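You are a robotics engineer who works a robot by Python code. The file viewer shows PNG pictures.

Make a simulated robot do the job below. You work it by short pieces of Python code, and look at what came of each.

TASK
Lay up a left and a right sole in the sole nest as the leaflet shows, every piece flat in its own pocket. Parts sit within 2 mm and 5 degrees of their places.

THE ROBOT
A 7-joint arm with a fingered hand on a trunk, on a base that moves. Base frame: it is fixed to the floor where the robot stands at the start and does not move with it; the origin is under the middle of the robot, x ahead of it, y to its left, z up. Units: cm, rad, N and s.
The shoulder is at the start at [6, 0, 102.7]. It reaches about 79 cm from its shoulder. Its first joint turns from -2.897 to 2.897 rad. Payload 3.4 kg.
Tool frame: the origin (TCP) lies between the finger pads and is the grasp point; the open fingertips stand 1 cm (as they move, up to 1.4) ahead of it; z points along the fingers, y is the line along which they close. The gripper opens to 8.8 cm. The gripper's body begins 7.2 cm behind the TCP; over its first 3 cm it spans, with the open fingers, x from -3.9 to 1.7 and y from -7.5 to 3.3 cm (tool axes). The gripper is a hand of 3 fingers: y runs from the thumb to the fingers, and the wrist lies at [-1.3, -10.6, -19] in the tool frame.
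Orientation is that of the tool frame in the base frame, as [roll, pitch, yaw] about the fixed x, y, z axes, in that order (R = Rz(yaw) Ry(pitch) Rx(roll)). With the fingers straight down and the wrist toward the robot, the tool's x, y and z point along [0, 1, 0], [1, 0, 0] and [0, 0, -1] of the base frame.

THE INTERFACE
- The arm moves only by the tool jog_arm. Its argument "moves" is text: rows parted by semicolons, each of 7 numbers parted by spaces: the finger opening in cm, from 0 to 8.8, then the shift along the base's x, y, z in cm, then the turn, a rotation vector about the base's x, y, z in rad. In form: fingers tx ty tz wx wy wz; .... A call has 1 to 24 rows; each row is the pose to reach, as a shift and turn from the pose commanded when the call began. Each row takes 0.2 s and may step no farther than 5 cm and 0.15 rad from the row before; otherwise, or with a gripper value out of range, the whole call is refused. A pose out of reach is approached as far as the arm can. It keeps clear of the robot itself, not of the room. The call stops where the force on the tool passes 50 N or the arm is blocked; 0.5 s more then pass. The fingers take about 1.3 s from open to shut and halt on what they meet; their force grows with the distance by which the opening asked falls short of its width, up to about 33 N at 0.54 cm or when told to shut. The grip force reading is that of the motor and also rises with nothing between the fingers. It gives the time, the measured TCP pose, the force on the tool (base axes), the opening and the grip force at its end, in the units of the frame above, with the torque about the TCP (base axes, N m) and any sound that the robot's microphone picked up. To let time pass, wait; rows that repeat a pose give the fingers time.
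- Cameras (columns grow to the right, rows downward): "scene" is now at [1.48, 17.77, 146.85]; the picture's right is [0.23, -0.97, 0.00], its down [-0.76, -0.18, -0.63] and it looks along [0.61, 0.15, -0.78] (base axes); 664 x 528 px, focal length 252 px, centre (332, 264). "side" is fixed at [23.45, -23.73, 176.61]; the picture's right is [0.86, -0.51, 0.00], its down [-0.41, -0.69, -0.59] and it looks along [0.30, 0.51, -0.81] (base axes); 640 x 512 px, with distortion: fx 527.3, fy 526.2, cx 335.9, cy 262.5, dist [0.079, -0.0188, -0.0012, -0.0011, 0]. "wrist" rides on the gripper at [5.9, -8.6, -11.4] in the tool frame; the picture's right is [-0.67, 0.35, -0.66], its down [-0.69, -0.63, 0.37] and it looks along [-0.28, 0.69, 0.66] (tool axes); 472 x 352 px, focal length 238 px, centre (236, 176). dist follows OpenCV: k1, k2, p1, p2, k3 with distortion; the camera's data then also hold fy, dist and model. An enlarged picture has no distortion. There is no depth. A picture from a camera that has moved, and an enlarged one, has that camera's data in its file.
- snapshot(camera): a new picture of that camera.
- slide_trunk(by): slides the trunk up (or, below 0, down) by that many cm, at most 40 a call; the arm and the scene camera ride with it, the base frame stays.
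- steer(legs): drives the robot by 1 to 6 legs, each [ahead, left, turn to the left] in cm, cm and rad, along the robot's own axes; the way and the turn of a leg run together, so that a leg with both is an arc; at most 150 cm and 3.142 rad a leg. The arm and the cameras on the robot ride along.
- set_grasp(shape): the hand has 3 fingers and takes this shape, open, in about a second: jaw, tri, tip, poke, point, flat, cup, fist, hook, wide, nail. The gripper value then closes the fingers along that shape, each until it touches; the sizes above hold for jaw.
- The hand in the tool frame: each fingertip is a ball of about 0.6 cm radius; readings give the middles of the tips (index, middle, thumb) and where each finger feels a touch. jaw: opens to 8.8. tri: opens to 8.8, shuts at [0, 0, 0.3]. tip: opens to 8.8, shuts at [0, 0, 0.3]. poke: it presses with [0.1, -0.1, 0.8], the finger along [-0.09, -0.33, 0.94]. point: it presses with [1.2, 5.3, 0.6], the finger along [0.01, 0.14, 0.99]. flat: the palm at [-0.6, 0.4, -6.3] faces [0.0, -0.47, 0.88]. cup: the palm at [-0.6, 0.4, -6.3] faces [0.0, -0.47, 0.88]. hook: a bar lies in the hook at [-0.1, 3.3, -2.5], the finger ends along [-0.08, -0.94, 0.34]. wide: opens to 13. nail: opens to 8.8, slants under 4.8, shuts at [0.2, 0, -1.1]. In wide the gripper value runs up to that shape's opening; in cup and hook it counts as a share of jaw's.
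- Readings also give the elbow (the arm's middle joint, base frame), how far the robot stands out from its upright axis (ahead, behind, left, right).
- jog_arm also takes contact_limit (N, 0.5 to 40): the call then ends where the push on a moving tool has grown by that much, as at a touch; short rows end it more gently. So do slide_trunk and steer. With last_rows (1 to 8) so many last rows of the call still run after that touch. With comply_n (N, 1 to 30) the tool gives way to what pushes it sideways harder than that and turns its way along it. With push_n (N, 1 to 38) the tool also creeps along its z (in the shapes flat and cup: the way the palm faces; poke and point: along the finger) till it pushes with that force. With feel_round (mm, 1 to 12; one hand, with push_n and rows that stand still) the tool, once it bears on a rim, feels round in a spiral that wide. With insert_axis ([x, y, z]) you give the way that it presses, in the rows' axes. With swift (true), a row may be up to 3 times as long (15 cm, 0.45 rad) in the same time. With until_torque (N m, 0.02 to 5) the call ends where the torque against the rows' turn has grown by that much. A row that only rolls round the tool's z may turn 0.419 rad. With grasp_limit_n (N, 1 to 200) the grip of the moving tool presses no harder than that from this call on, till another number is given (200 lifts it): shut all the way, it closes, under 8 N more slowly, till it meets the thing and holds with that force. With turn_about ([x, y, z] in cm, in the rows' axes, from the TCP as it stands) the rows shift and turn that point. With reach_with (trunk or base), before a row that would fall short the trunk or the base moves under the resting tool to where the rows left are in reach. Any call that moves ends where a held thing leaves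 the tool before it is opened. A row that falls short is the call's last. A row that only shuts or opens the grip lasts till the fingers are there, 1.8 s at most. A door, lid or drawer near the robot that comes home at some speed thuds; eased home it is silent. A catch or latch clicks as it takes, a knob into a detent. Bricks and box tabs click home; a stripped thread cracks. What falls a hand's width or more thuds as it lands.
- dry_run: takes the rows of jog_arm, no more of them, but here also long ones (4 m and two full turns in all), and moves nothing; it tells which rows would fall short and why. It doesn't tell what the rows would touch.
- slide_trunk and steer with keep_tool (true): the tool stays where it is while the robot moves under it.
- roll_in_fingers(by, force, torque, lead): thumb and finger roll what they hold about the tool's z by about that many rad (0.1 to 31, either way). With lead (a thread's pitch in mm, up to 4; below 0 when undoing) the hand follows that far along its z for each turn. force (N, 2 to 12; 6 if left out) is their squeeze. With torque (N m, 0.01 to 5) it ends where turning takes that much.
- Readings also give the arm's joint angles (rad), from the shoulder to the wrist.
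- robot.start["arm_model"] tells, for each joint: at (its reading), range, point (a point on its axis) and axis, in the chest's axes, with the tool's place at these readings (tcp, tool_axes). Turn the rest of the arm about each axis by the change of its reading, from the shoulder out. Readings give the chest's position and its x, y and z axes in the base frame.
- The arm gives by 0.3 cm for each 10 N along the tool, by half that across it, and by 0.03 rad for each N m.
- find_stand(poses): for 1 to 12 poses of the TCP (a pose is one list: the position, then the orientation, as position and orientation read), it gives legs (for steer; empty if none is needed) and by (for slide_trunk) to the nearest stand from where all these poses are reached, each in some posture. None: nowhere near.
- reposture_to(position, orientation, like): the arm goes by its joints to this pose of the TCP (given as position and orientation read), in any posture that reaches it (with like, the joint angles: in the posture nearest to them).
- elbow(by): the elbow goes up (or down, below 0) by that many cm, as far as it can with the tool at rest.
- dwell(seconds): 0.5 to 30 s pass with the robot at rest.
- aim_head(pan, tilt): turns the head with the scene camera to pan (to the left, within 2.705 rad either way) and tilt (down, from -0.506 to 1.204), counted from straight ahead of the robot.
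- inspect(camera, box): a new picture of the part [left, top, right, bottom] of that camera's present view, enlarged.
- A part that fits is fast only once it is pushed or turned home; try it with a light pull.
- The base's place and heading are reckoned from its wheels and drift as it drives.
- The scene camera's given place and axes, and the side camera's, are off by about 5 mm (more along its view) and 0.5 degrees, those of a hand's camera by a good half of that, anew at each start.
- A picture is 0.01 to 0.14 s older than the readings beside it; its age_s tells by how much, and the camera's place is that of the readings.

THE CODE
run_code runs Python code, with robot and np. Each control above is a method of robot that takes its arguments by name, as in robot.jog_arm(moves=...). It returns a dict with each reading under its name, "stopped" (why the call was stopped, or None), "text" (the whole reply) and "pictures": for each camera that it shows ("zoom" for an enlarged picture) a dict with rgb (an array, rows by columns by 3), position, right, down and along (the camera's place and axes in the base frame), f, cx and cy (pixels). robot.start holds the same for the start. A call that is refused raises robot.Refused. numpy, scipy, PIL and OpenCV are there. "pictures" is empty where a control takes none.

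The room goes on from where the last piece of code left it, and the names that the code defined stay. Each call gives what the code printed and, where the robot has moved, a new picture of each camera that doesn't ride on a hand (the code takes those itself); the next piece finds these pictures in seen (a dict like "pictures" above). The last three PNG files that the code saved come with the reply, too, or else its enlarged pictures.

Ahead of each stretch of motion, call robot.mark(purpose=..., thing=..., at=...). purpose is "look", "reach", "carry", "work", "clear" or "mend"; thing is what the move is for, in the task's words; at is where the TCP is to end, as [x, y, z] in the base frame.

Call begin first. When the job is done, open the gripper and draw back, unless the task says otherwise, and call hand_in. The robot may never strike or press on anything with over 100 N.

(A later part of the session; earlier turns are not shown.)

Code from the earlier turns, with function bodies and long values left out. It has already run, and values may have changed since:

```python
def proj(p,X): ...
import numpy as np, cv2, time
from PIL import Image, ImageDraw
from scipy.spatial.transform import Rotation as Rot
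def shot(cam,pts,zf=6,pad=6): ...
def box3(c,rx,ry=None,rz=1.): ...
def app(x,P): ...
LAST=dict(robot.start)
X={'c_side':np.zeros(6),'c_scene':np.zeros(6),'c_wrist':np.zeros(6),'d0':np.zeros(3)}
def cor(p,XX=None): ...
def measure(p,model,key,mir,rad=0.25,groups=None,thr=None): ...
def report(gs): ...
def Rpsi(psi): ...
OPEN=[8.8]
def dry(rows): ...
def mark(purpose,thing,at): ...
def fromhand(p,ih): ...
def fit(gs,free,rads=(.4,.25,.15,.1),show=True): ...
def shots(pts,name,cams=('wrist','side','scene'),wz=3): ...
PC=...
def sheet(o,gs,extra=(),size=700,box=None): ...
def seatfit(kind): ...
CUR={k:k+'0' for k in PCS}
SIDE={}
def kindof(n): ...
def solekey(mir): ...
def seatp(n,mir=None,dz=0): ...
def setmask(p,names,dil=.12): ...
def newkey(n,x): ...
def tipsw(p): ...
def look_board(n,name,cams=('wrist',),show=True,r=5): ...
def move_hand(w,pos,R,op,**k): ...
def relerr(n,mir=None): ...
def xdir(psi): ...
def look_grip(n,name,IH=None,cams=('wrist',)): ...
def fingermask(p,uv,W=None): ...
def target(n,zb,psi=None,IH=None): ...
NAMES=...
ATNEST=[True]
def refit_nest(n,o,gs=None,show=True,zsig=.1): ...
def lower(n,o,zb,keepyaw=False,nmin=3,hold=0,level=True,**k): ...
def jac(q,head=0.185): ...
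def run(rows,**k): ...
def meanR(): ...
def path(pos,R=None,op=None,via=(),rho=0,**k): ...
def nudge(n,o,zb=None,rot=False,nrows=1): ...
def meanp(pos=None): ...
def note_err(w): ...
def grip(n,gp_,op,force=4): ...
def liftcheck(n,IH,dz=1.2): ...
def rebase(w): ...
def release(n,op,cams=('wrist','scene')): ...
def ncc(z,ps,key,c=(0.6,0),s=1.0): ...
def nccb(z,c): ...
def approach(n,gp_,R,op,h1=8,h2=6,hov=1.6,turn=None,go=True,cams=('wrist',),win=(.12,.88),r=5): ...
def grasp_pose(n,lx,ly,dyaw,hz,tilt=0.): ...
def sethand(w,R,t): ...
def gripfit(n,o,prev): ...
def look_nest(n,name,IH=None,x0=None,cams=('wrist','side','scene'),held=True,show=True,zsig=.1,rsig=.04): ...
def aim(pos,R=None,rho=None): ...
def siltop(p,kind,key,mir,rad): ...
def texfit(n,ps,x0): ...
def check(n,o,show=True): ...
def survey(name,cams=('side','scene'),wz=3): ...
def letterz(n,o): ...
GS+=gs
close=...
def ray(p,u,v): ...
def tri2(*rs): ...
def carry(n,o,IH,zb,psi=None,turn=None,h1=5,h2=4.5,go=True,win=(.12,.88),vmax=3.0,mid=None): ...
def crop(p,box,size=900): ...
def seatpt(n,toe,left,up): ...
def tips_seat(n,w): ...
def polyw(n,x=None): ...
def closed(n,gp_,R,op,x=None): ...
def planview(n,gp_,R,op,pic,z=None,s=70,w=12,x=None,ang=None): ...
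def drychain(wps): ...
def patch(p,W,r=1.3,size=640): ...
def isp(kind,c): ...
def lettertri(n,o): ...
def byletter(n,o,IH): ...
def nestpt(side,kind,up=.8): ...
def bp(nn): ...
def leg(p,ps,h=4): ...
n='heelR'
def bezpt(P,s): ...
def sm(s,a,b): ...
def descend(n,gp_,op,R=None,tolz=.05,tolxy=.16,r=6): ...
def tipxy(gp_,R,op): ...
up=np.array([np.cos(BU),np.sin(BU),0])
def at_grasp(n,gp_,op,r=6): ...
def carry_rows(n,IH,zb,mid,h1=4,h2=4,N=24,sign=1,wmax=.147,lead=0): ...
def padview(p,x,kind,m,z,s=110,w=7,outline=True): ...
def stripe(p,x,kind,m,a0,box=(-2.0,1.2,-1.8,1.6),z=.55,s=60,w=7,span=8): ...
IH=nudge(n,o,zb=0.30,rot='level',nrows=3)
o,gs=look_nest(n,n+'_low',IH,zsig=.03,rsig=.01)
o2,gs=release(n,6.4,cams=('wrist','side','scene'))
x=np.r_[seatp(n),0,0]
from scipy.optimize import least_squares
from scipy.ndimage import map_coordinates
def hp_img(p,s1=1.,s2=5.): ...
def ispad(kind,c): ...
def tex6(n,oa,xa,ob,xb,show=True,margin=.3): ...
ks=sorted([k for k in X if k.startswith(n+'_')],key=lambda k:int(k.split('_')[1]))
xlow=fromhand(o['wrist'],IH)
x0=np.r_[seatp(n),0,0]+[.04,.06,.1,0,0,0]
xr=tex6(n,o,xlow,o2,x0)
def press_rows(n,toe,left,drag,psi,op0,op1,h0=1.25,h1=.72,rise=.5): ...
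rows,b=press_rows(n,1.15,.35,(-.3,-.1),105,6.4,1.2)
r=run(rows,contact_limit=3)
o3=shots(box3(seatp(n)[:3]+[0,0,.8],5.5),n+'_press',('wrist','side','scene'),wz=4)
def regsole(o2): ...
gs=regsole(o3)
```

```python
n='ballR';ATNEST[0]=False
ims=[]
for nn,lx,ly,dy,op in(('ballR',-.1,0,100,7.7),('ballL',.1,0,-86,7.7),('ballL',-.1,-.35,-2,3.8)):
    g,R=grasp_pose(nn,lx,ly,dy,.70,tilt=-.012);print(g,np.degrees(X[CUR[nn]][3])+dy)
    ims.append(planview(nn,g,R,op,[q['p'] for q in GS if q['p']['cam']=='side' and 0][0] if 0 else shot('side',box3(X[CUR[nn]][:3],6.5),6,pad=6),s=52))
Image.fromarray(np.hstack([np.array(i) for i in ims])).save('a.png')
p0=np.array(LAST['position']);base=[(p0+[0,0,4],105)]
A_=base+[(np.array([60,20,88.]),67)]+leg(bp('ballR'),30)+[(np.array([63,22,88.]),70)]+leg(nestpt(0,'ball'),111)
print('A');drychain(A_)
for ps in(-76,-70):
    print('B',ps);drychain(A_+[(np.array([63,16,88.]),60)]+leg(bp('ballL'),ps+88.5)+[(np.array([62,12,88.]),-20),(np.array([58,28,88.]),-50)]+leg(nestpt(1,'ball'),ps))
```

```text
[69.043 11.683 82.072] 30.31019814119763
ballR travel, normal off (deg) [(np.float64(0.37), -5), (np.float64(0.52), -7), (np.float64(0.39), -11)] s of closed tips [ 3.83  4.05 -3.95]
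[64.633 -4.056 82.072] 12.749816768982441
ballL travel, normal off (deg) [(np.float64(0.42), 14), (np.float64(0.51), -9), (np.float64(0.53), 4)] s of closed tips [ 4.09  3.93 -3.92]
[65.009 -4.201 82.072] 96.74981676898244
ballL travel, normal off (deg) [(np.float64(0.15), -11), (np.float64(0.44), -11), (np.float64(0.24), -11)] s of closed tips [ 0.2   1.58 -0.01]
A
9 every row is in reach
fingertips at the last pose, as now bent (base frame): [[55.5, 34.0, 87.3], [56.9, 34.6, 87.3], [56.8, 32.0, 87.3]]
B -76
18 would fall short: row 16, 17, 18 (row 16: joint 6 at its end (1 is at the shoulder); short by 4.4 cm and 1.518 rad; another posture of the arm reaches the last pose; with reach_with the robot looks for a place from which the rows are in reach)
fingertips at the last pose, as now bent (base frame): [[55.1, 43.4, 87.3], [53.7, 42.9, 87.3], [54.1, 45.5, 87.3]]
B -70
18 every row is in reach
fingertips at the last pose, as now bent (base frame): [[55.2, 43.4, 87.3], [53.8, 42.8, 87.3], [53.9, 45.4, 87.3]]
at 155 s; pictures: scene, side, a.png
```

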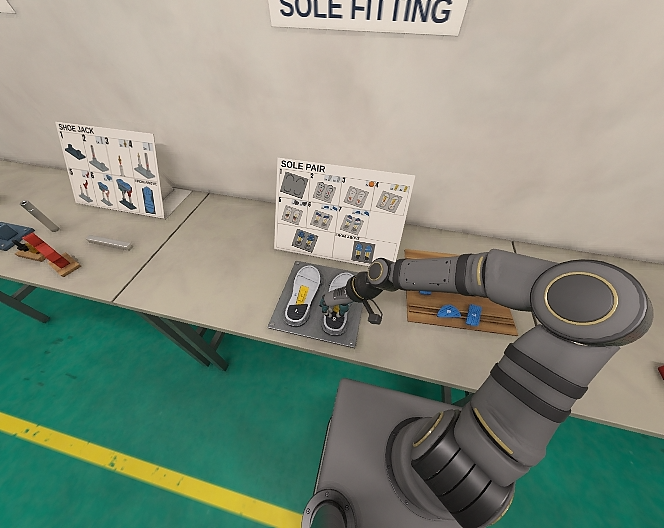

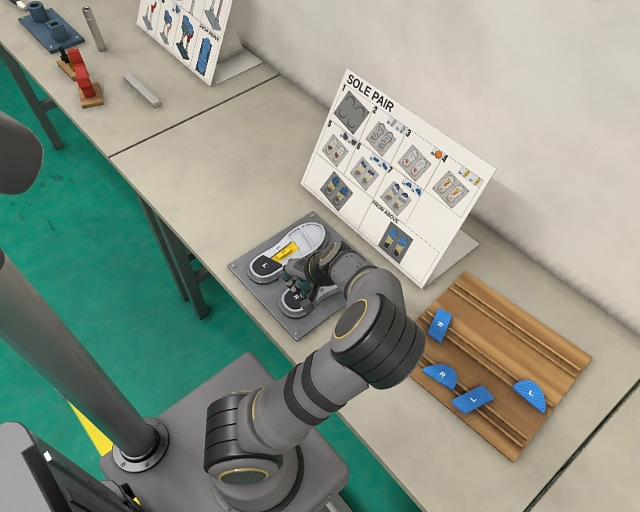

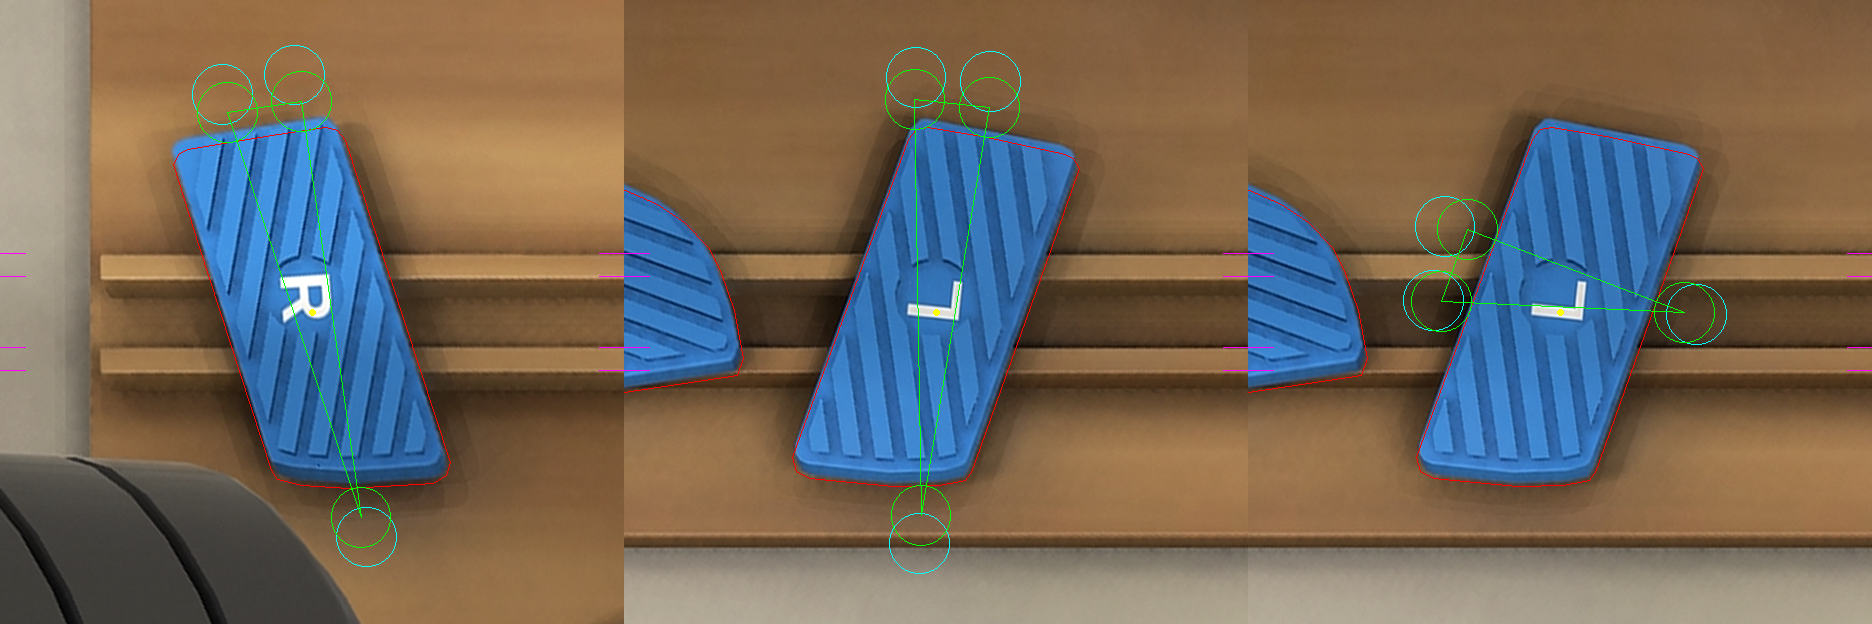

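```python
GSP=(-.15,0.02,100,.68,-.008);op=7.7
gp_,Rg=grasp_pose(n,*GSP)
o,gs=approach(n,gp_,Rg,op,h1=6,h2=6,hov=1.5,win=(.12,.88),r=5.5)
```

```text
15 rows
every row is in reach
fingertips at the last pose, as now bent (base frame): [[69.7, 12.8, 83.3], [70.6, 11.6, 83.3], [68.0, 11.2, 83.3]]
t 159.0 stop None pos [69.02, 11.82, 83.63] ori [3.13, -0.001, 2.105] psi 30.61 F [-0.9, -0.4, 0.0] gap 7.95 grip 0.1 tips [[0.5, 4.48, 0.35], [-0.92, 4.49, 0.41], [0.09, -4.47, 0.31]] q [0.747, 0.532, 0.682, 2.059, 0.211, 0.084, -0.787] elbow [38.95, -3.1, 123.82] {}
wrist ballR_hover ballR0  81 mad mm 0.02 mean -0.02
e115 [-0.025  0.001 -0.061 -0.     0.     0.   ] [0.017 0.007 0.022 0.001 0.001 0.001]
hand [69.021 11.703 83.574] reading-hand [-0.001  0.117  0.056] tips z above piece bottom [1.906 1.846 1.841]
landing error [-0.023 -0.034  0.022] rot [ 0.002 -0.003  0.005]
at 159 s; pictures: scene, side, a.png
```

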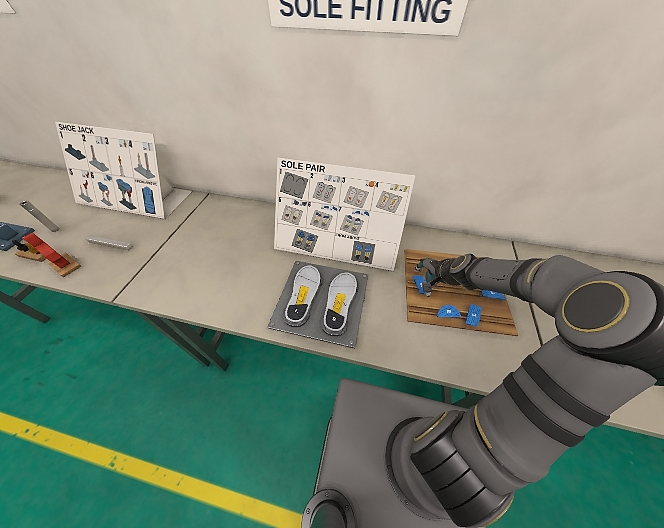

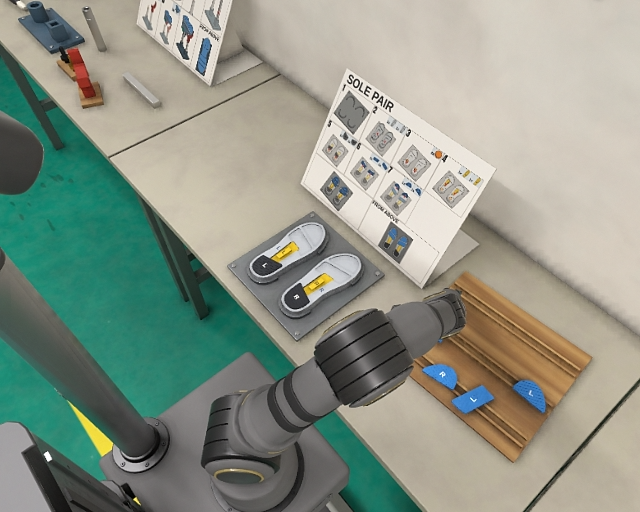

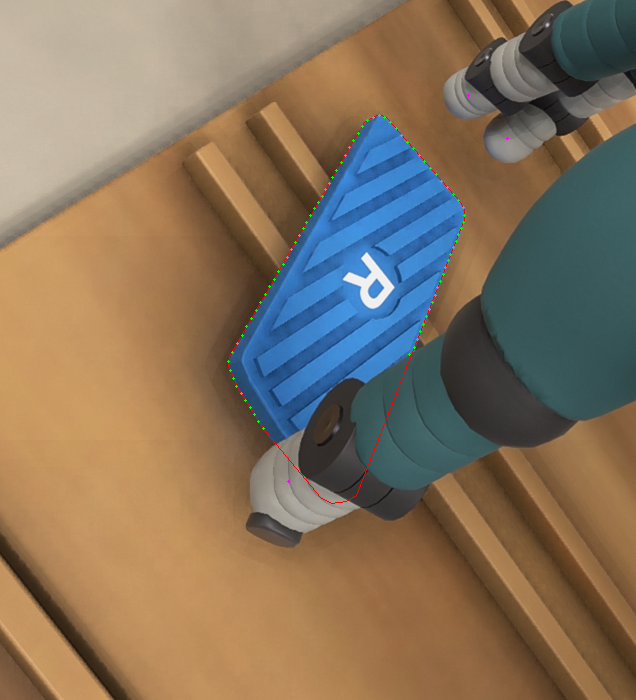

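```python
o,e,ok=descend(n,gp_,op);print(ok)
```

```text
t 160.4 stop None pos [69.15, 11.73, 81.98] ori [3.13, -0.001, 2.105] psi 30.61 F [-0.9, 0.5, -0.4] gap 7.95 grip 0.0 tips [[0.5, 4.48, 0.35], [-0.92, 4.49, 0.41], [0.09, -4.47, 0.31]] q [0.731, 0.581, 0.665, 2.054, 0.197, 0.045, -0.796] elbow [40.25, -3.6, 123.05] {}
hand [69.102 11.73  82.035] reading-hand [ 0.048  0.    -0.055] tips z above piece bottom [0.365 0.306 0.302]
landing error [ 0.048 -0.023 -0.007] rot [ 0.001 -0.003  0.004]
error at grasp pose [ 0.058 -0.007 -0.017]
tips s (read) [ 4.261  4.641 -4.274] (nominal) [ 4.251  4.625 -4.251] heights [0.354 0.415 0.371]
True
at 160 s; pictures: scene, side, a.png
```

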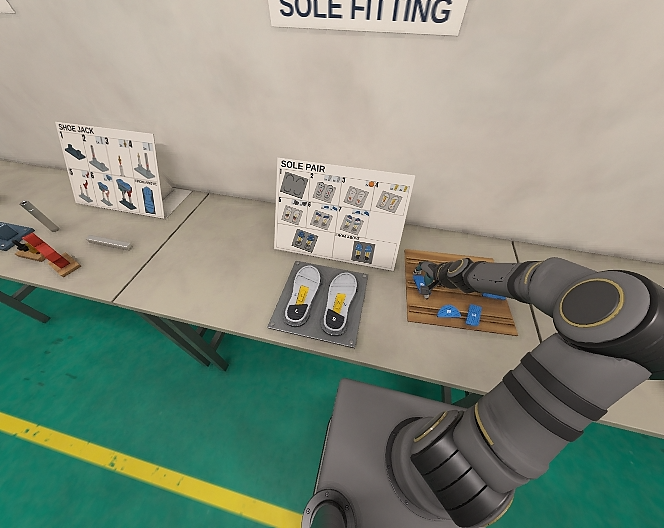

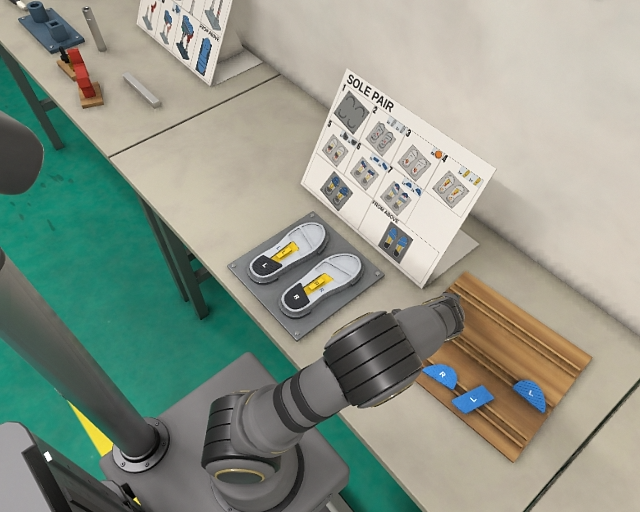

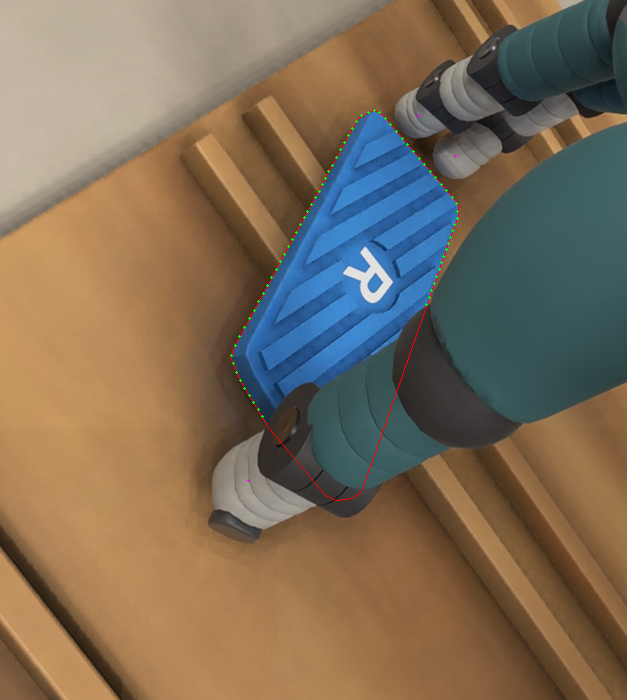

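```python
o,gs,IH=close(n,5,o['wrist'])
if all(t is not None for t in LAST.get('touch',[None])):
    SIDE[n]=0;o,I2,k=liftcheck(n,IH,dz=1.8)
```

```text
t 161.9 stop None pos [69.15, 11.74, 81.97] ori [3.13, -0.001, 2.105] psi 30.61 F [-0.3, -0.3, 0.1] gap 6.73 grip 4.7 tips [[0.51, 3.8, 0.46], [-0.91, 3.78, 0.28], [-0.01, -3.96, 0.17]] q [0.731, 0.581, 0.665, 2.054, 0.197, 0.044, -0.798] elbow [40.25, -3.6, 123.05] {'touch': [[0.57, 3.4, 0.48], [-0.83, 3.35, 0.29], [-0.07, -3.52, 0.19]]}
wrist ballR_grip ballR_49  76 mad mm 0.06 mean -0.03
ballR_49 [69.133 11.557 81.385 -1.196 -0.002 -0.006] [0.017 0.007 0.018 0.003 0.005 0.004]
moved [ 0.056 -0.032  0.014  0.02 ] in hand [-0.164 -0.069  0.649] tips above bottom [0.233 0.414 0.434] touch above bottom [0.21, 0.4, 0.42]
t 163.0 stop None pos [69.04, 11.78, 83.9] ori [3.13, -0.001, 2.105] psi 30.61 F [-0.2, 0.7, -0.7] gap 6.72 grip 4.9 tips [[0.51, 3.8, 0.46], [-0.91, 3.78, 0.28], [-0.01, -3.96, 0.17]] q [0.749, 0.522, 0.686, 2.058, 0.209, 0.093, -0.78] elbow [38.99, -3.16, 124.2] {'touch': [[0.63, 3.39, 0.25], [-0.81, 3.3, 0.26], [-0.08, -3.47, 0.23]]}
before refit wrist ballR_lift ballR_50  78 mad mm 0.07 mean -0.02
wrist ballR_lift ballR_50  75 mad mm 0.03 mean -0.01
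ballR_50 [69.092 11.538 83.315 -1.195 -0.016 -0.018] [0.037 0.007 0.041 0.004 0.008 0.008]
in hand change [-0.007 -0.002 -0.016] [-0.124 -1.116 -0.107]
at 163 s; pictures: scene, side, a.png, b.png
```

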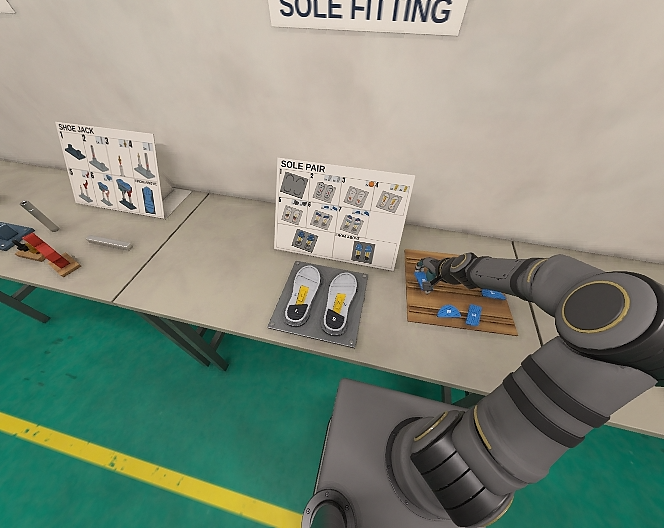

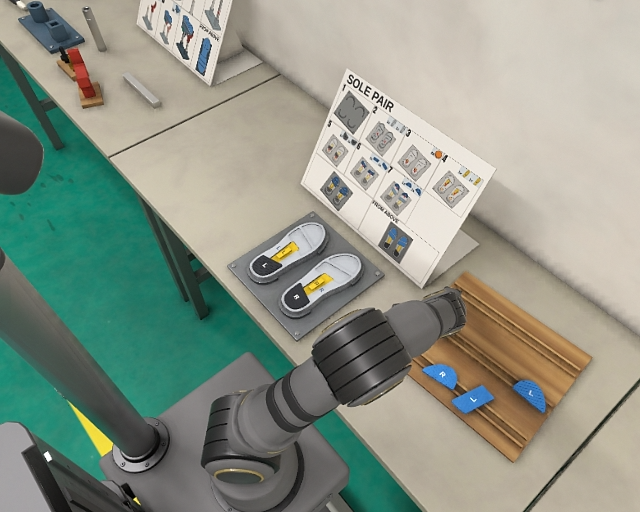

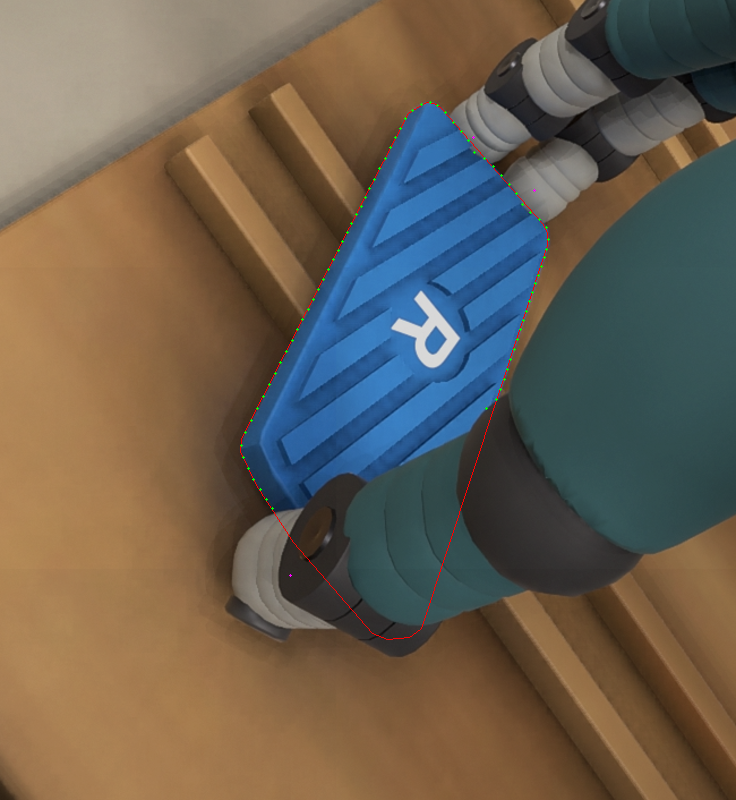

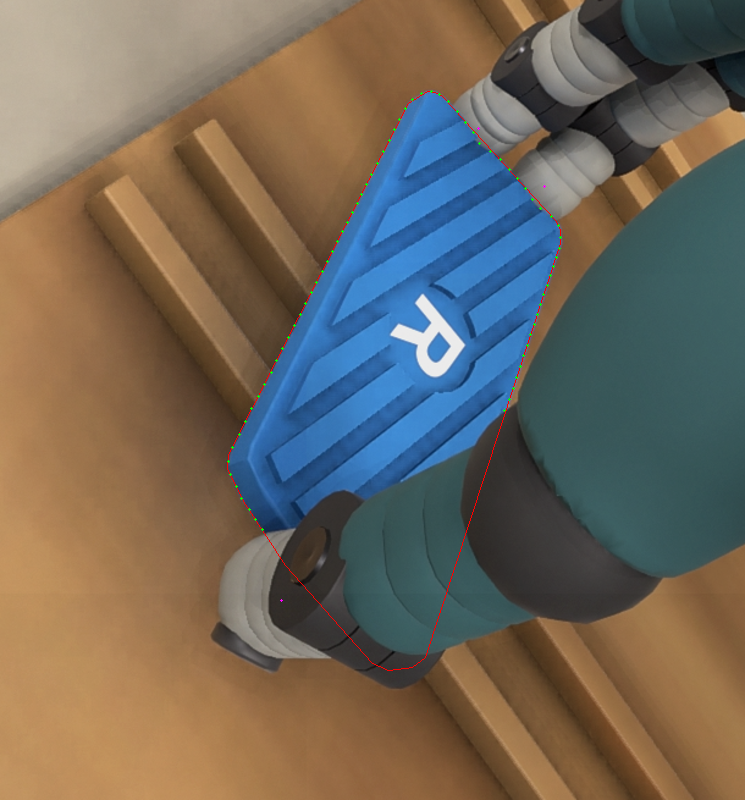

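```python
IH=I2
r=carry(n,o,IH,1.0,vmax=2.6,h1=4,h2=4,win=(.05,.92))
o,gs=look_nest(n,n+'_hover',IH,zsig=.1,rsig=.04);note_err(o['wrist']);lettertri(n,o)
```

```text
15 rows to [56.196 33.159 84.491]
every row is in reach
fingertips at the last pose, as now bent (base frame): [[54.4, 36.6, 84.2], [55.7, 37.1, 84.2], [57.5, 29.5, 84.2]]
t 166.3 stop None pos [56.13, 33.21, 84.4] ori [3.135, -0.029, -2.79] psi 110.13 F [0.3, -0.3, -0.8] gap 6.73 grip 4.9 tips [[0.51, 3.8, 0.46], [-0.91, 3.78, 0.28], [-0.01, -3.96, 0.17]] q [0.459, 0.901, 1.025, 1.752, -0.129, 0.731, -1.33] elbow [46.48, 0.34, 117.44] {'touch': [[0.55, 3.4, 0.42], [-0.8, 3.32, 0.31], [-0.12, -3.51, 0.24]]}
wrist ballR_hover ballR_51  74 mad mm 0.05 mean 0.01
side ballR_hover ballR_51  76 mad mm 0.05 mean -0.03
scene ballR_hover ballR_51  89 mad mm 0.07 mean -0.01
sole moved [-0.003  0.001  0.     0.001]
tips z vs sole top [1.206 1.347 1.444] in hand [-0.191 -0.049  0.662] change [-0.02   0.021  0.029] [-0.224 -0.413 -0.266]
ballR vs seat: toe 0.071 left 0.011 up 1.286 cm, yaw 0.31 deg, tilt [ 0.3 -0.1] deg, min gap -0.009, bottom vs sole top 0.95..0.98
landing error [ 0.057  0.001 -0.004] rot [-0.002  0.004  0.001]
   wrist q 0.94 offset [ 0.001 -0.003  0.   ] yaw -0.71
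   side q 0.90 offset [-0.006  0.001  0.   ] yaw -1.90
   scene q 0.88 offset [0.003 0.012 0.   ] yaw 2.64
ballR letter vs fit (toe,left,up) [ 0.     0.007 -0.011] [0.005, 0.011, 0.007]
at 166 s; pictures: scene, side, a.png
```

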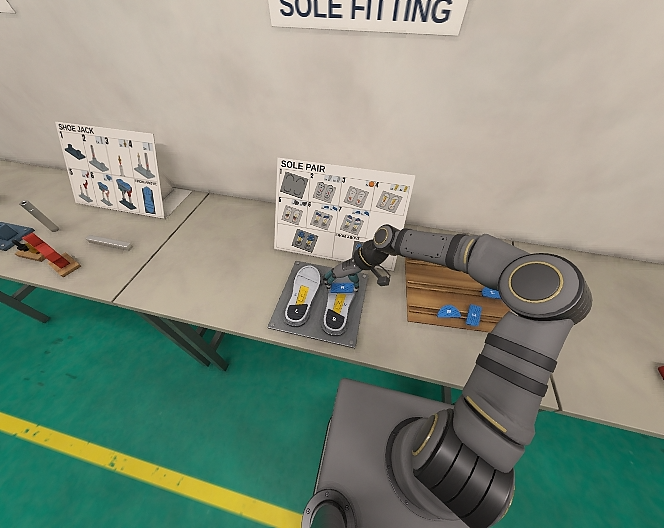

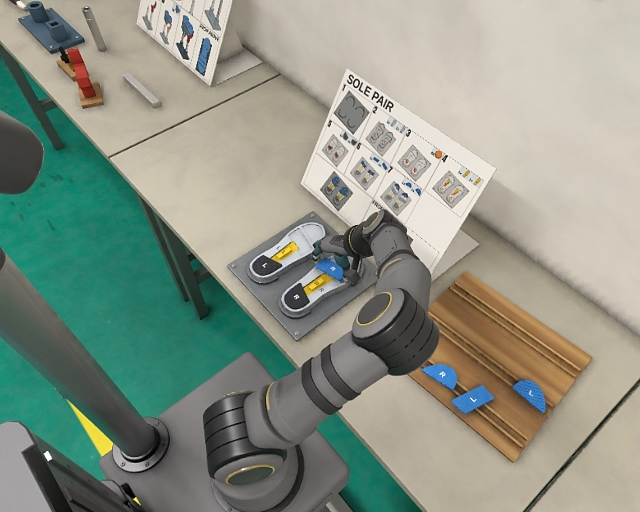

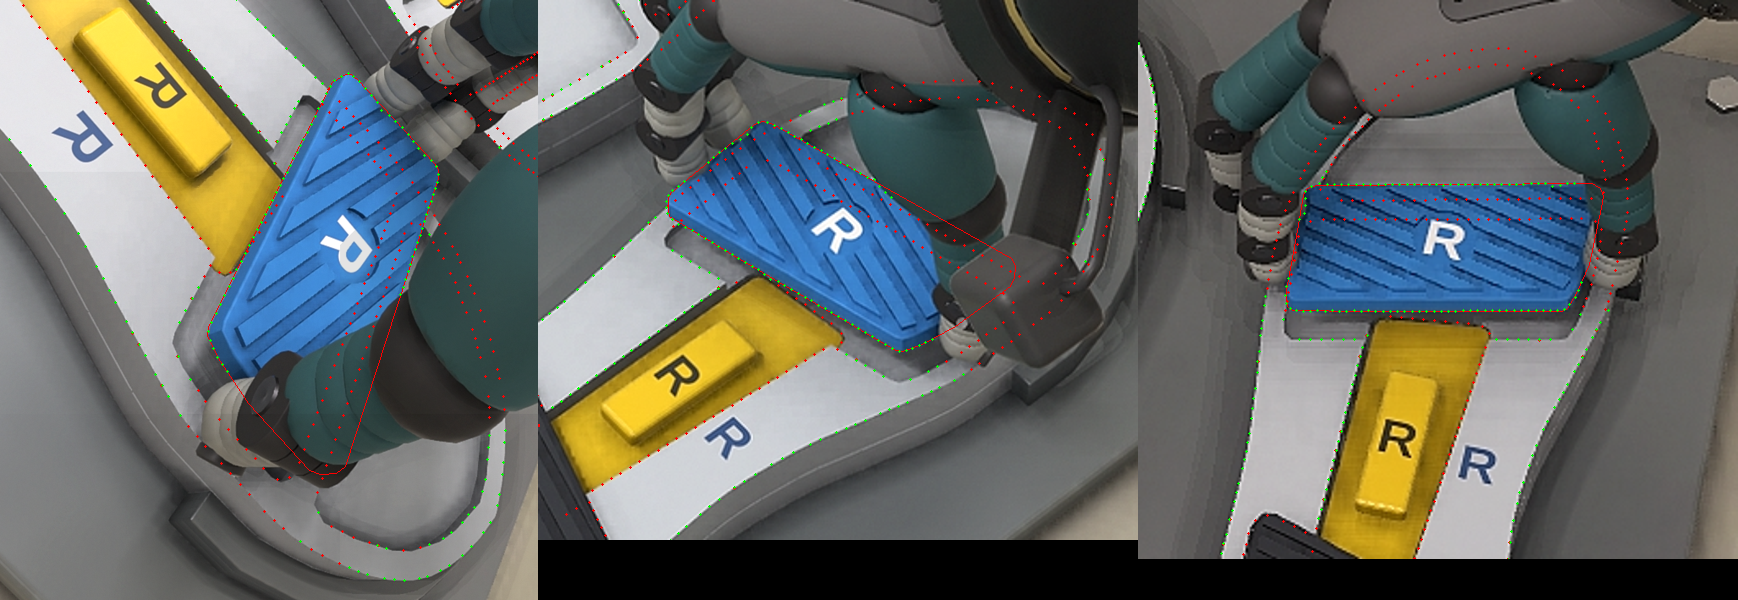

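```python
IH=nudge(n,o,zb=0.32,nrows=3)
o,gs=look_nest(n,n+'_low',IH,zsig=.05,rsig=.02);note_err(o['wrist']);print(LAST['force'],LAST['touch'])
```

```text
cmd [-0.042 -0.023 -0.648] [0. 0. 0.]
t 167.4 stop None pos [56.17, 33.28, 83.81] ori [3.135, -0.026, -2.793] psi 109.96 F [1.0, -0.3, 0.0] gap 6.73 grip 5.2 tips [[0.51, 3.8, 0.46], [-0.91, 3.78, 0.28], [-0.01, -3.96, 0.17]] q [0.456, 0.913, 1.016, 1.758, -0.134, 0.714, -1.333] elbow [46.57, 0.25, 117.3] {'touch': [[0.62, 3.42, 0.41], [-0.81, 3.3, 0.29], [-0.18, -3.53, 0.26]]}
wrist ballR_low ballR_52  75 mad mm 0.02 mean 0.01
side ballR_low ballR_52  78 mad mm 0.06 mean -0.03
scene ballR_low ballR_52  93 mad mm 0.07 mean 0.03
sole moved [-0.001  0.001  0.     0.   ]
tips z vs sole top [0.543 0.685 0.775] in hand [-0.191 -0.056  0.655] change [ 0.001 -0.007 -0.007] [ 0.041  0.146 -0.08 ]
ballR vs seat: toe -0.006 left 0.014 up 0.628 cm, yaw 0.26 deg, tilt [ 0.2 -0. ] deg, min gap 0.065, bottom vs sole top 0.30..0.32
landing error [ 0.015  0.021 -0.021] rot [-0.001  0.003 -0.001]
[1.0, -0.3, 0.0] [[0.62, 3.42, 0.41], [-0.81, 3.3, 0.29], [-0.18, -3.53, 0.26]]
at 167 s; pictures: scene, side, a.png
```

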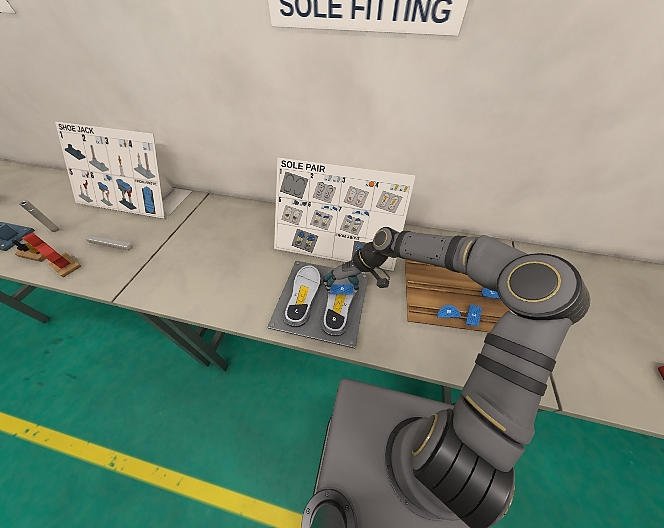

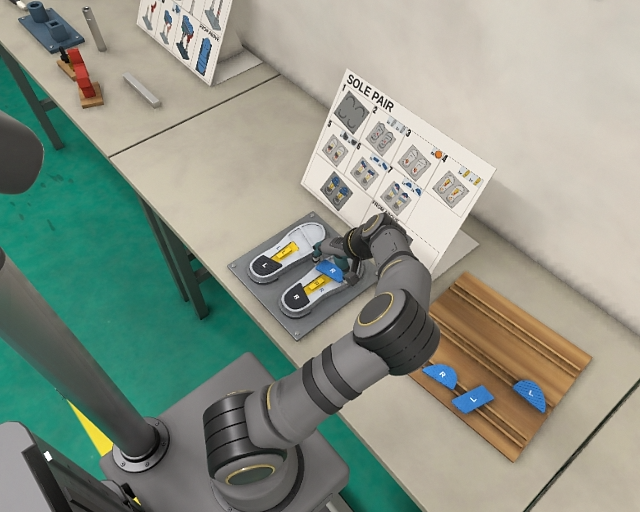

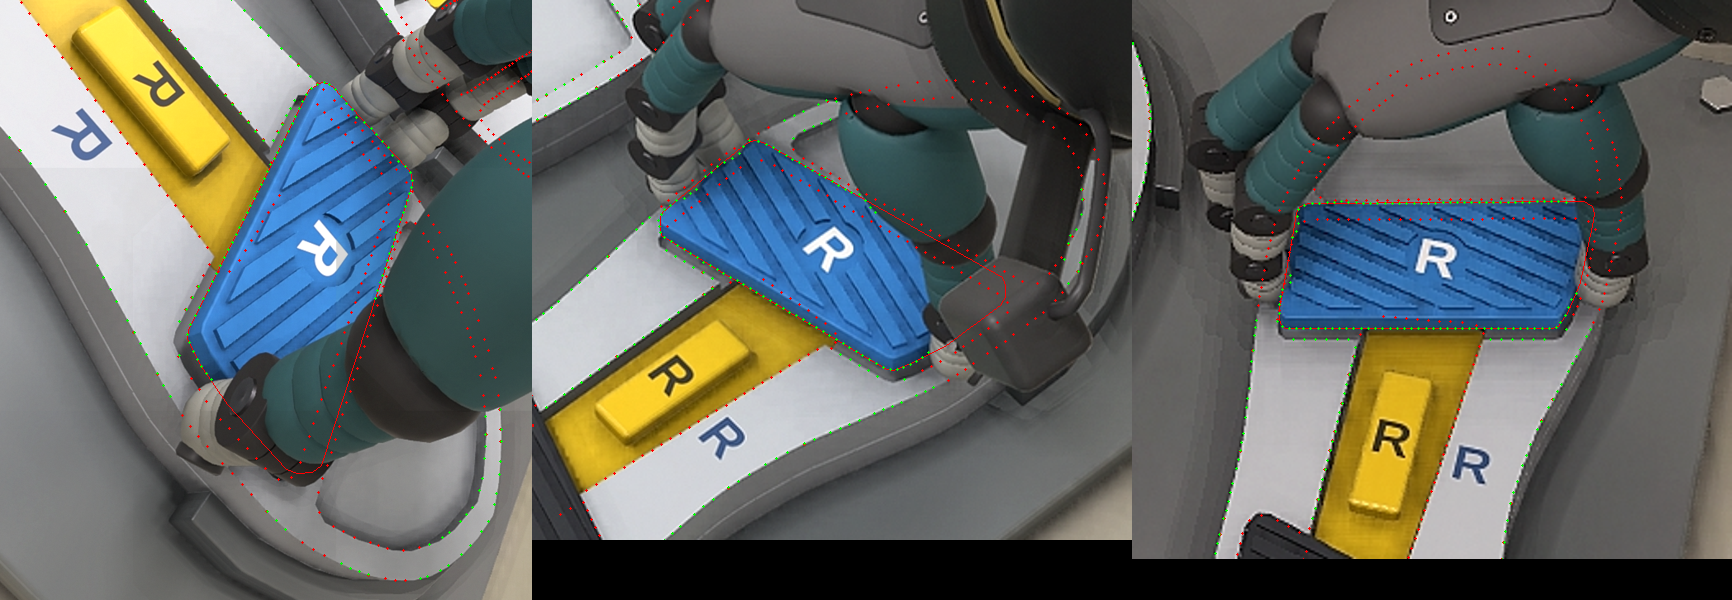

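```python
xlow=X[CUR[n]].copy()
o2,gs=release(n,7.8,cams=('wrist','side','scene'))
res=letterz(n,o2)
xr=tex6(n,o,xlow,o2,np.r_[seatp(n),0,0])
```

```text
t 168.7 stop None pos [56.16, 33.28, 83.81] ori [3.135, -0.026, -2.793] psi 109.96 F [-0.2, -0.5, 0.0] gap 7.79 grip 0.0 tips [[0.56, 4.5, 0.29], [-0.88, 4.47, 0.33], [-0.03, -4.57, 0.3]] q [0.456, 0.913, 1.016, 1.758, -0.134, 0.714, -1.333] elbow [46.57, 0.25, 117.3] {}
   wrist q 0.94 offset [0.03  0.095 0.   ] yaw 0.16
   side q 0.89 offset [0.033 0.07  0.   ] yaw -1.16
   scene q 0.86 offset [0.078 0.019 0.   ] yaw -0.47
ballR middle vs seat (toe,left,up) [-0.02  -0.     0.131] [0.006, 0.017, 0.014]
[('wrist', 12686, 0.97), ('side', 13590, 0.94), ('scene', 15756, 0.94)]
ballR vs seat: toe -0.043 left -0.010 up 0.126 cm, yaw 1.22 deg, tilt [-1.9  4.2] deg, min gap -0.023, bottom vs sole top -0.32..-0.06
highest [-2.415  3.057] 0.264 lowest [ 2.412 -3.099] -0.011
at 169 s; pictures: scene, side, a.png
```

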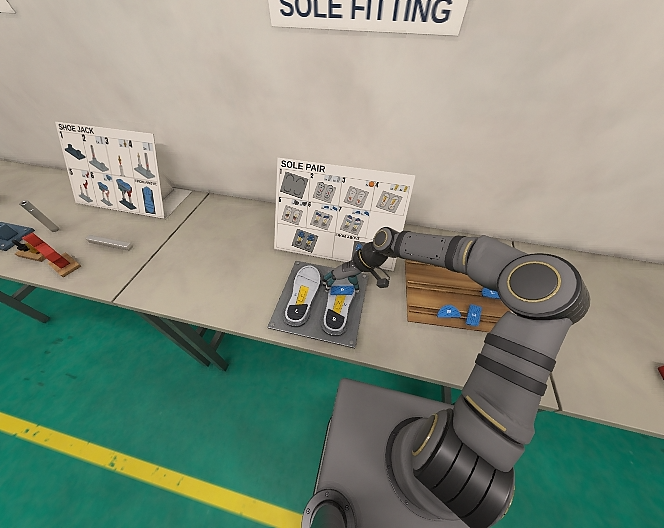

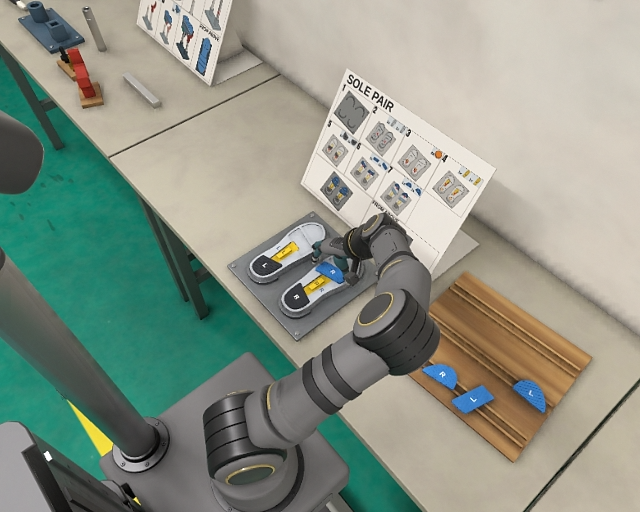

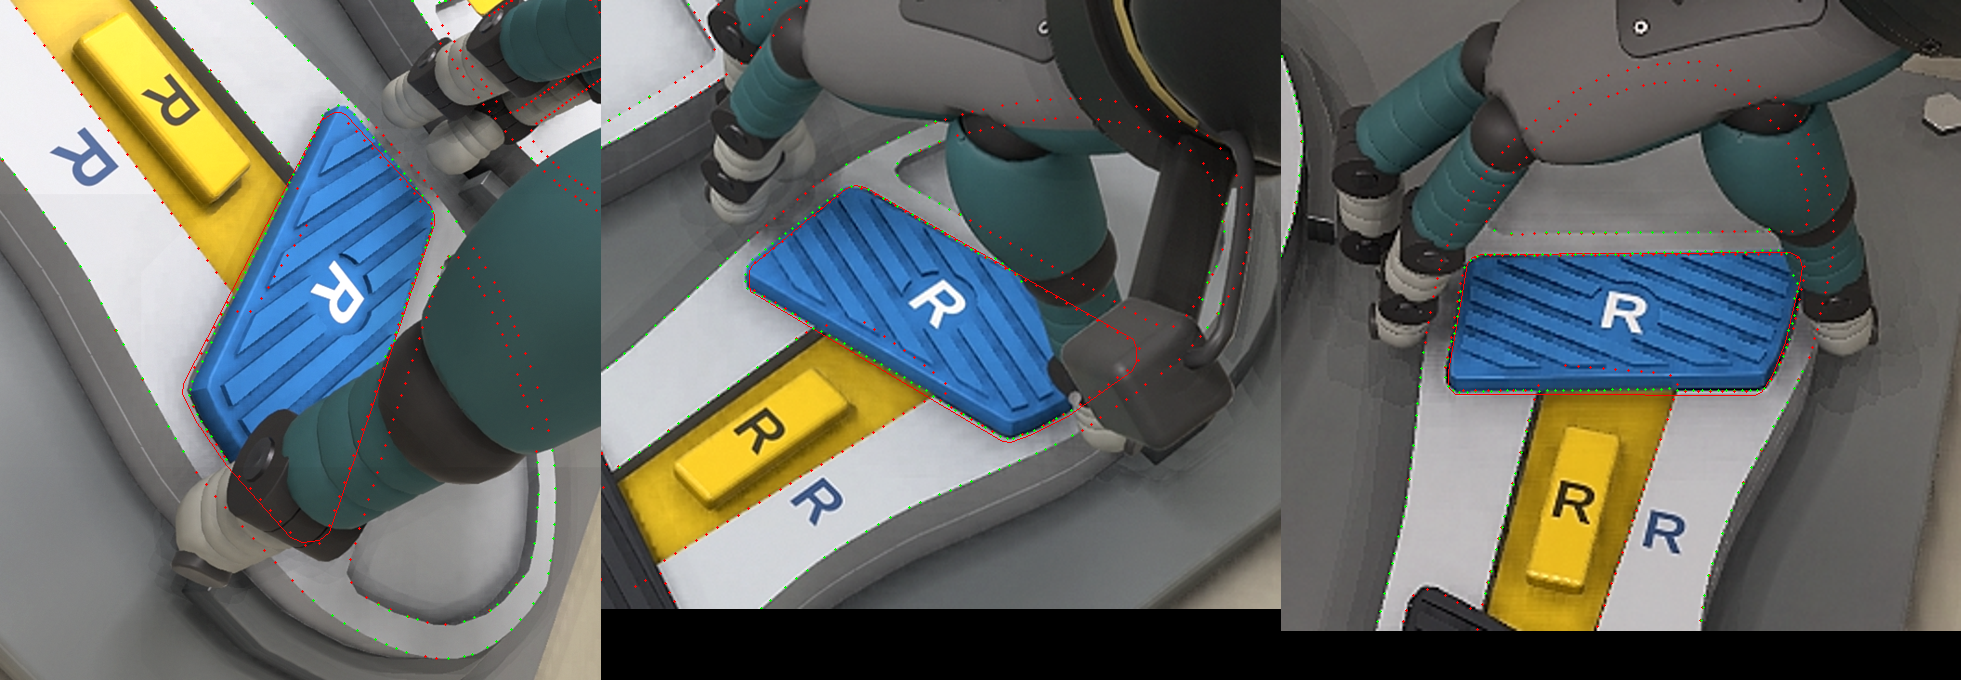

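```python
def press(n,oa,xa,toe,left,drag,psi,op1,h0=1.35,h1=.8,cams=('wrist','side','scene')):
    rows,b=press_rows(n,toe,left,drag,psi,OPEN[0],op1,h0,h1);d=dry(rows)
    if 'every row' not in d['text']: return
    mark('mend',NAMES[n],b);r=run(rows,contact_limit=3)
    o3=shots(box3(seatp(n)[:3]+[0,0,.8],5.5),n+'_press',cams,wz=4)
    gs=regsole(o3);report(gs)
    if r['stopped']: rebase(o3['wrist'])
    else: note_err(o3['wrist'])
    print(tips_seat(n,o3['wrist']))
    sheet(o3,gs,size=640,box=box3(seatp(n)[:3]+[0,0,.8],3.8,rz=.5)).save('a.png')
    return o3,tex6(n,oa,xa,o3,np.r_[seatp(n),0,0])
o3,xr2=press(n,o2,xr,-.7,0,(.35,0),110,3.4)
```

```text
every row is in reach
fingertips at the last pose, as now bent (base frame): [[53.9, 37.2, 83.8], [55.2, 37.7, 83.8], [57.5, 28.8, 83.6]]
t 171.4 stop stopped in row 10: the force on the tool changed by as much as was asked; the commanded pose now lies on the row's line, as far along as the tool got pos [55.77, 33.23, 84.12] ori [3.122, -0.001, -2.794] psi 109.91 F [-0.5, -0.4, 1.2] gap 3.35 grip 0.0 tips [[0.5, 2.24, 0.42], [-0.89, 2.29, 0.44], [-0.01, -2.47, 0.32]] q [0.485, 0.899, 1.038, 1.798, -0.127, 0.682, -1.349] elbow [45.9, -0.09, 117.63] {'touch': [None, None, [0.4, -2.69, 1.02]]}
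wrist ballR_press soleR  123 mad mm 0.02 mean 0.01
wrist ballR_press soleL m 45 mad mm 0.05 mean -0.04
side ballR_press soleR  139 mad mm 0.04 mean 0.02
side ballR_press soleL m 142 mad mm 0.13 mean 0.09
scene ballR_press soleR  135 mad mm 0.05 mean -0.02
scene ballR_press soleL m 298 mad mm 0.06 mean 0.00
reading-hand [-0.059  0.065 -0.097]
[[-1.364  2.256  0.986]
 [ 0.002  2.52   0.964]
 [-0.131 -2.32   0.997]]
[('wrist', 7920, 0.89), ('side', 8721, 0.89), ('scene', 9598, 0.92)]
ballR vs seat: toe 0.009 left 0.026 up 0.013 cm, yaw 0.23 deg, tilt [-0.  -0.3] deg, min gap 0.053, bottom vs sole top -0.32..-0.29
highest [ 2.412 -3.099] 0.03 lowest [-2.415  3.057] -0.004
at 171 s; pictures: scene, side, a.png
```

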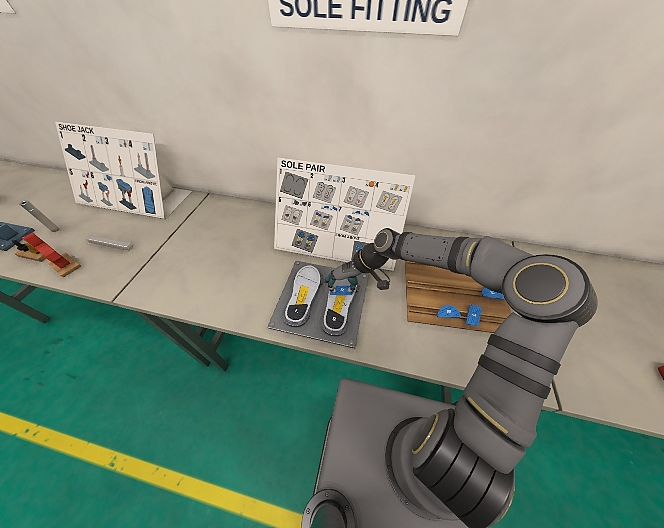

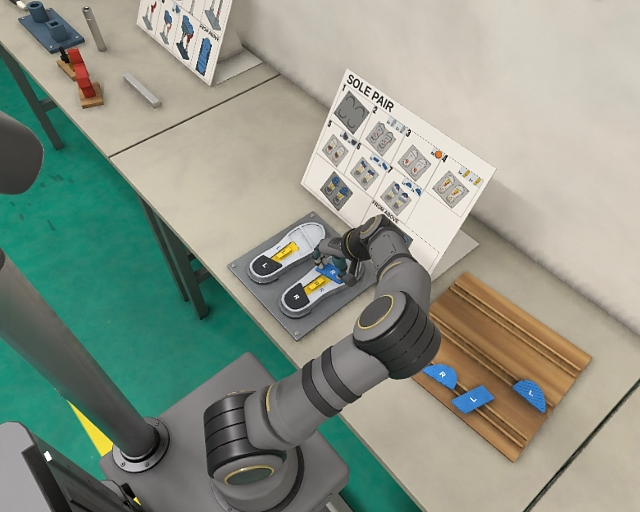

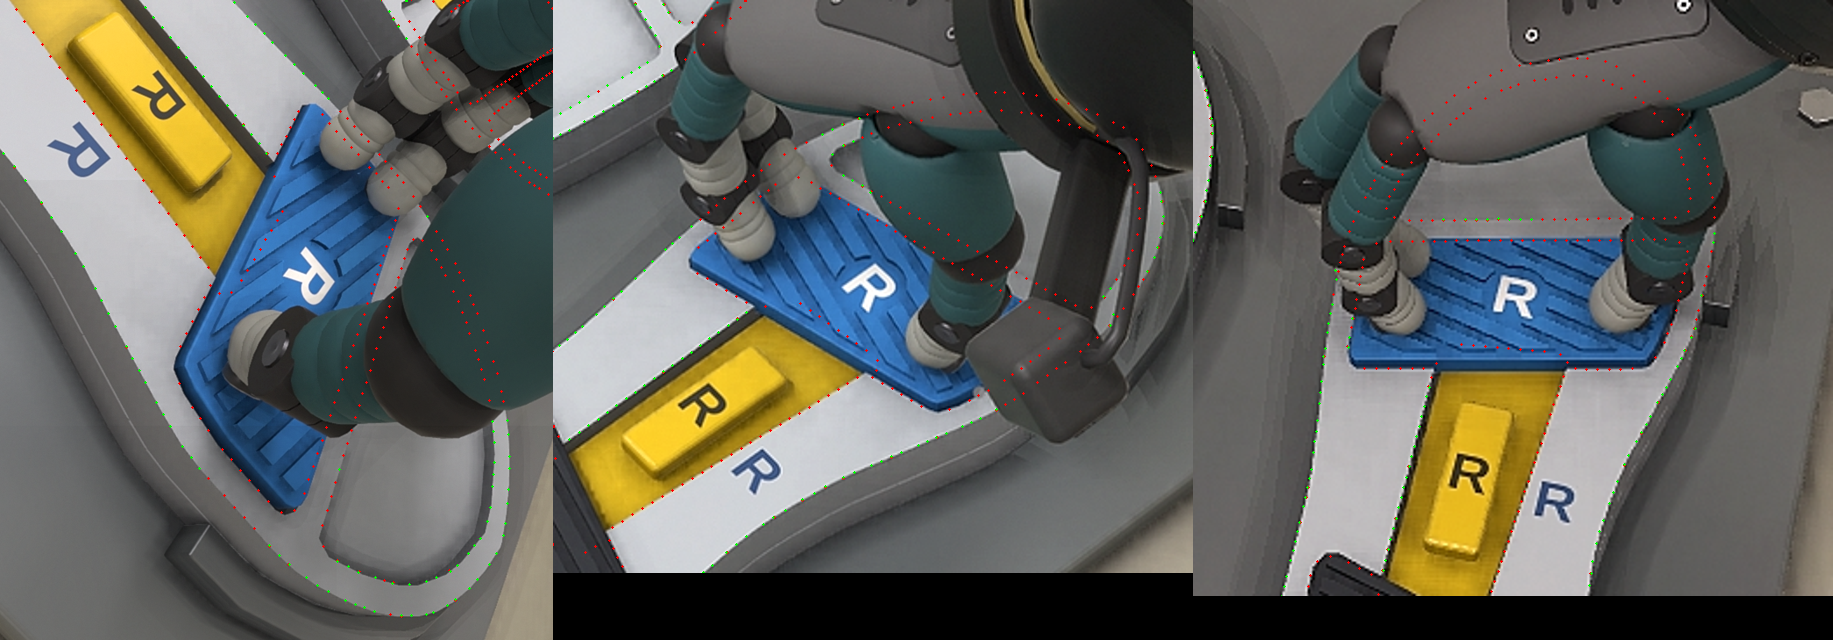

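```python
n='ballL';ATNEST[0]=False
GSP=(-.03,-.32,-2,.73,-.01);op=4.05
gp_,Rg=grasp_pose(n,*GSP)
p=shot('side',box3(X[CUR[n]][:3],6.5),6,pad=6);planview(n,gp_,Rg,op,p,s=70,w=10)
print(np.round((tipxy(gp_,Rg,op)[:,:2]-X[CUR[n]][:2])@up[:2],2))
o,gs=approach(n,gp_,Rg,op,h1=6,h2=6,hov=1.2,win=(.12,.88),r=5.5)
planview(n,gp_,Rg,op,o['wrist'],s=80,w=10).save('b.png')
```

```text
ballL travel, normal off (deg) [(np.float64(0.34), -11), (np.float64(0.63), -11), (np.float64(0.31), -11)] s of closed tips [ 0.17  1.55 -0.04]
[ 0.22  1.65 -0.09]
14 rows
every row is in reach
fingertips at the last pose, as now bent (base frame): [[64.2, -1.9, 82.9], [65.6, -1.8, 82.9], [65.3, -6.5, 83.0]]
t 174.8 stop None pos [65.01, -4.19, 83.43] ori [3.128, 0.003, -3.018] psi 97.08 F [-0.6, -0.5, 0.0] gap 3.81 grip 0.1 tips [[0.38, 2.64, 0.37], [-0.84, 2.53, 0.47], [0.05, -2.69, 0.27]] q [1.232, 1.023, 0.955, 1.508, -0.185, 1.204, -1.887] elbow [39.18, -15.37, 114.61] {}
wrist ballL_hover toeL0 m 29 mad mm 0.04 mean 0.02
wrist ballL_hover ballL0 m 71 mad mm 0.03 mean -0.01
wrist ballL_hover toeR0  69 mad mm 0.06 mean -0.05
e127 [-0.089 -0.025 -0.043  0.     0.001 -0.001] [0.007 0.01  0.012 0.001 0.001 0.001]
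hand [65.002 -4.28  83.378] reading-hand [0.008 0.09  0.052] tips z above piece bottom [1.682 1.583 1.711]
landing error [ 0.033 -0.143  0.076] rot [ 0.004 -0.001  0.005]
ballL travel, normal off (deg) [(np.float64(0.34), -11), (np.float64(0.63), -11), (np.float64(0.31), -11)] s of closed tips [ 0.17  1.55 -0.04]
at 175 s; pictures: scene, side, a.png, b.png
```

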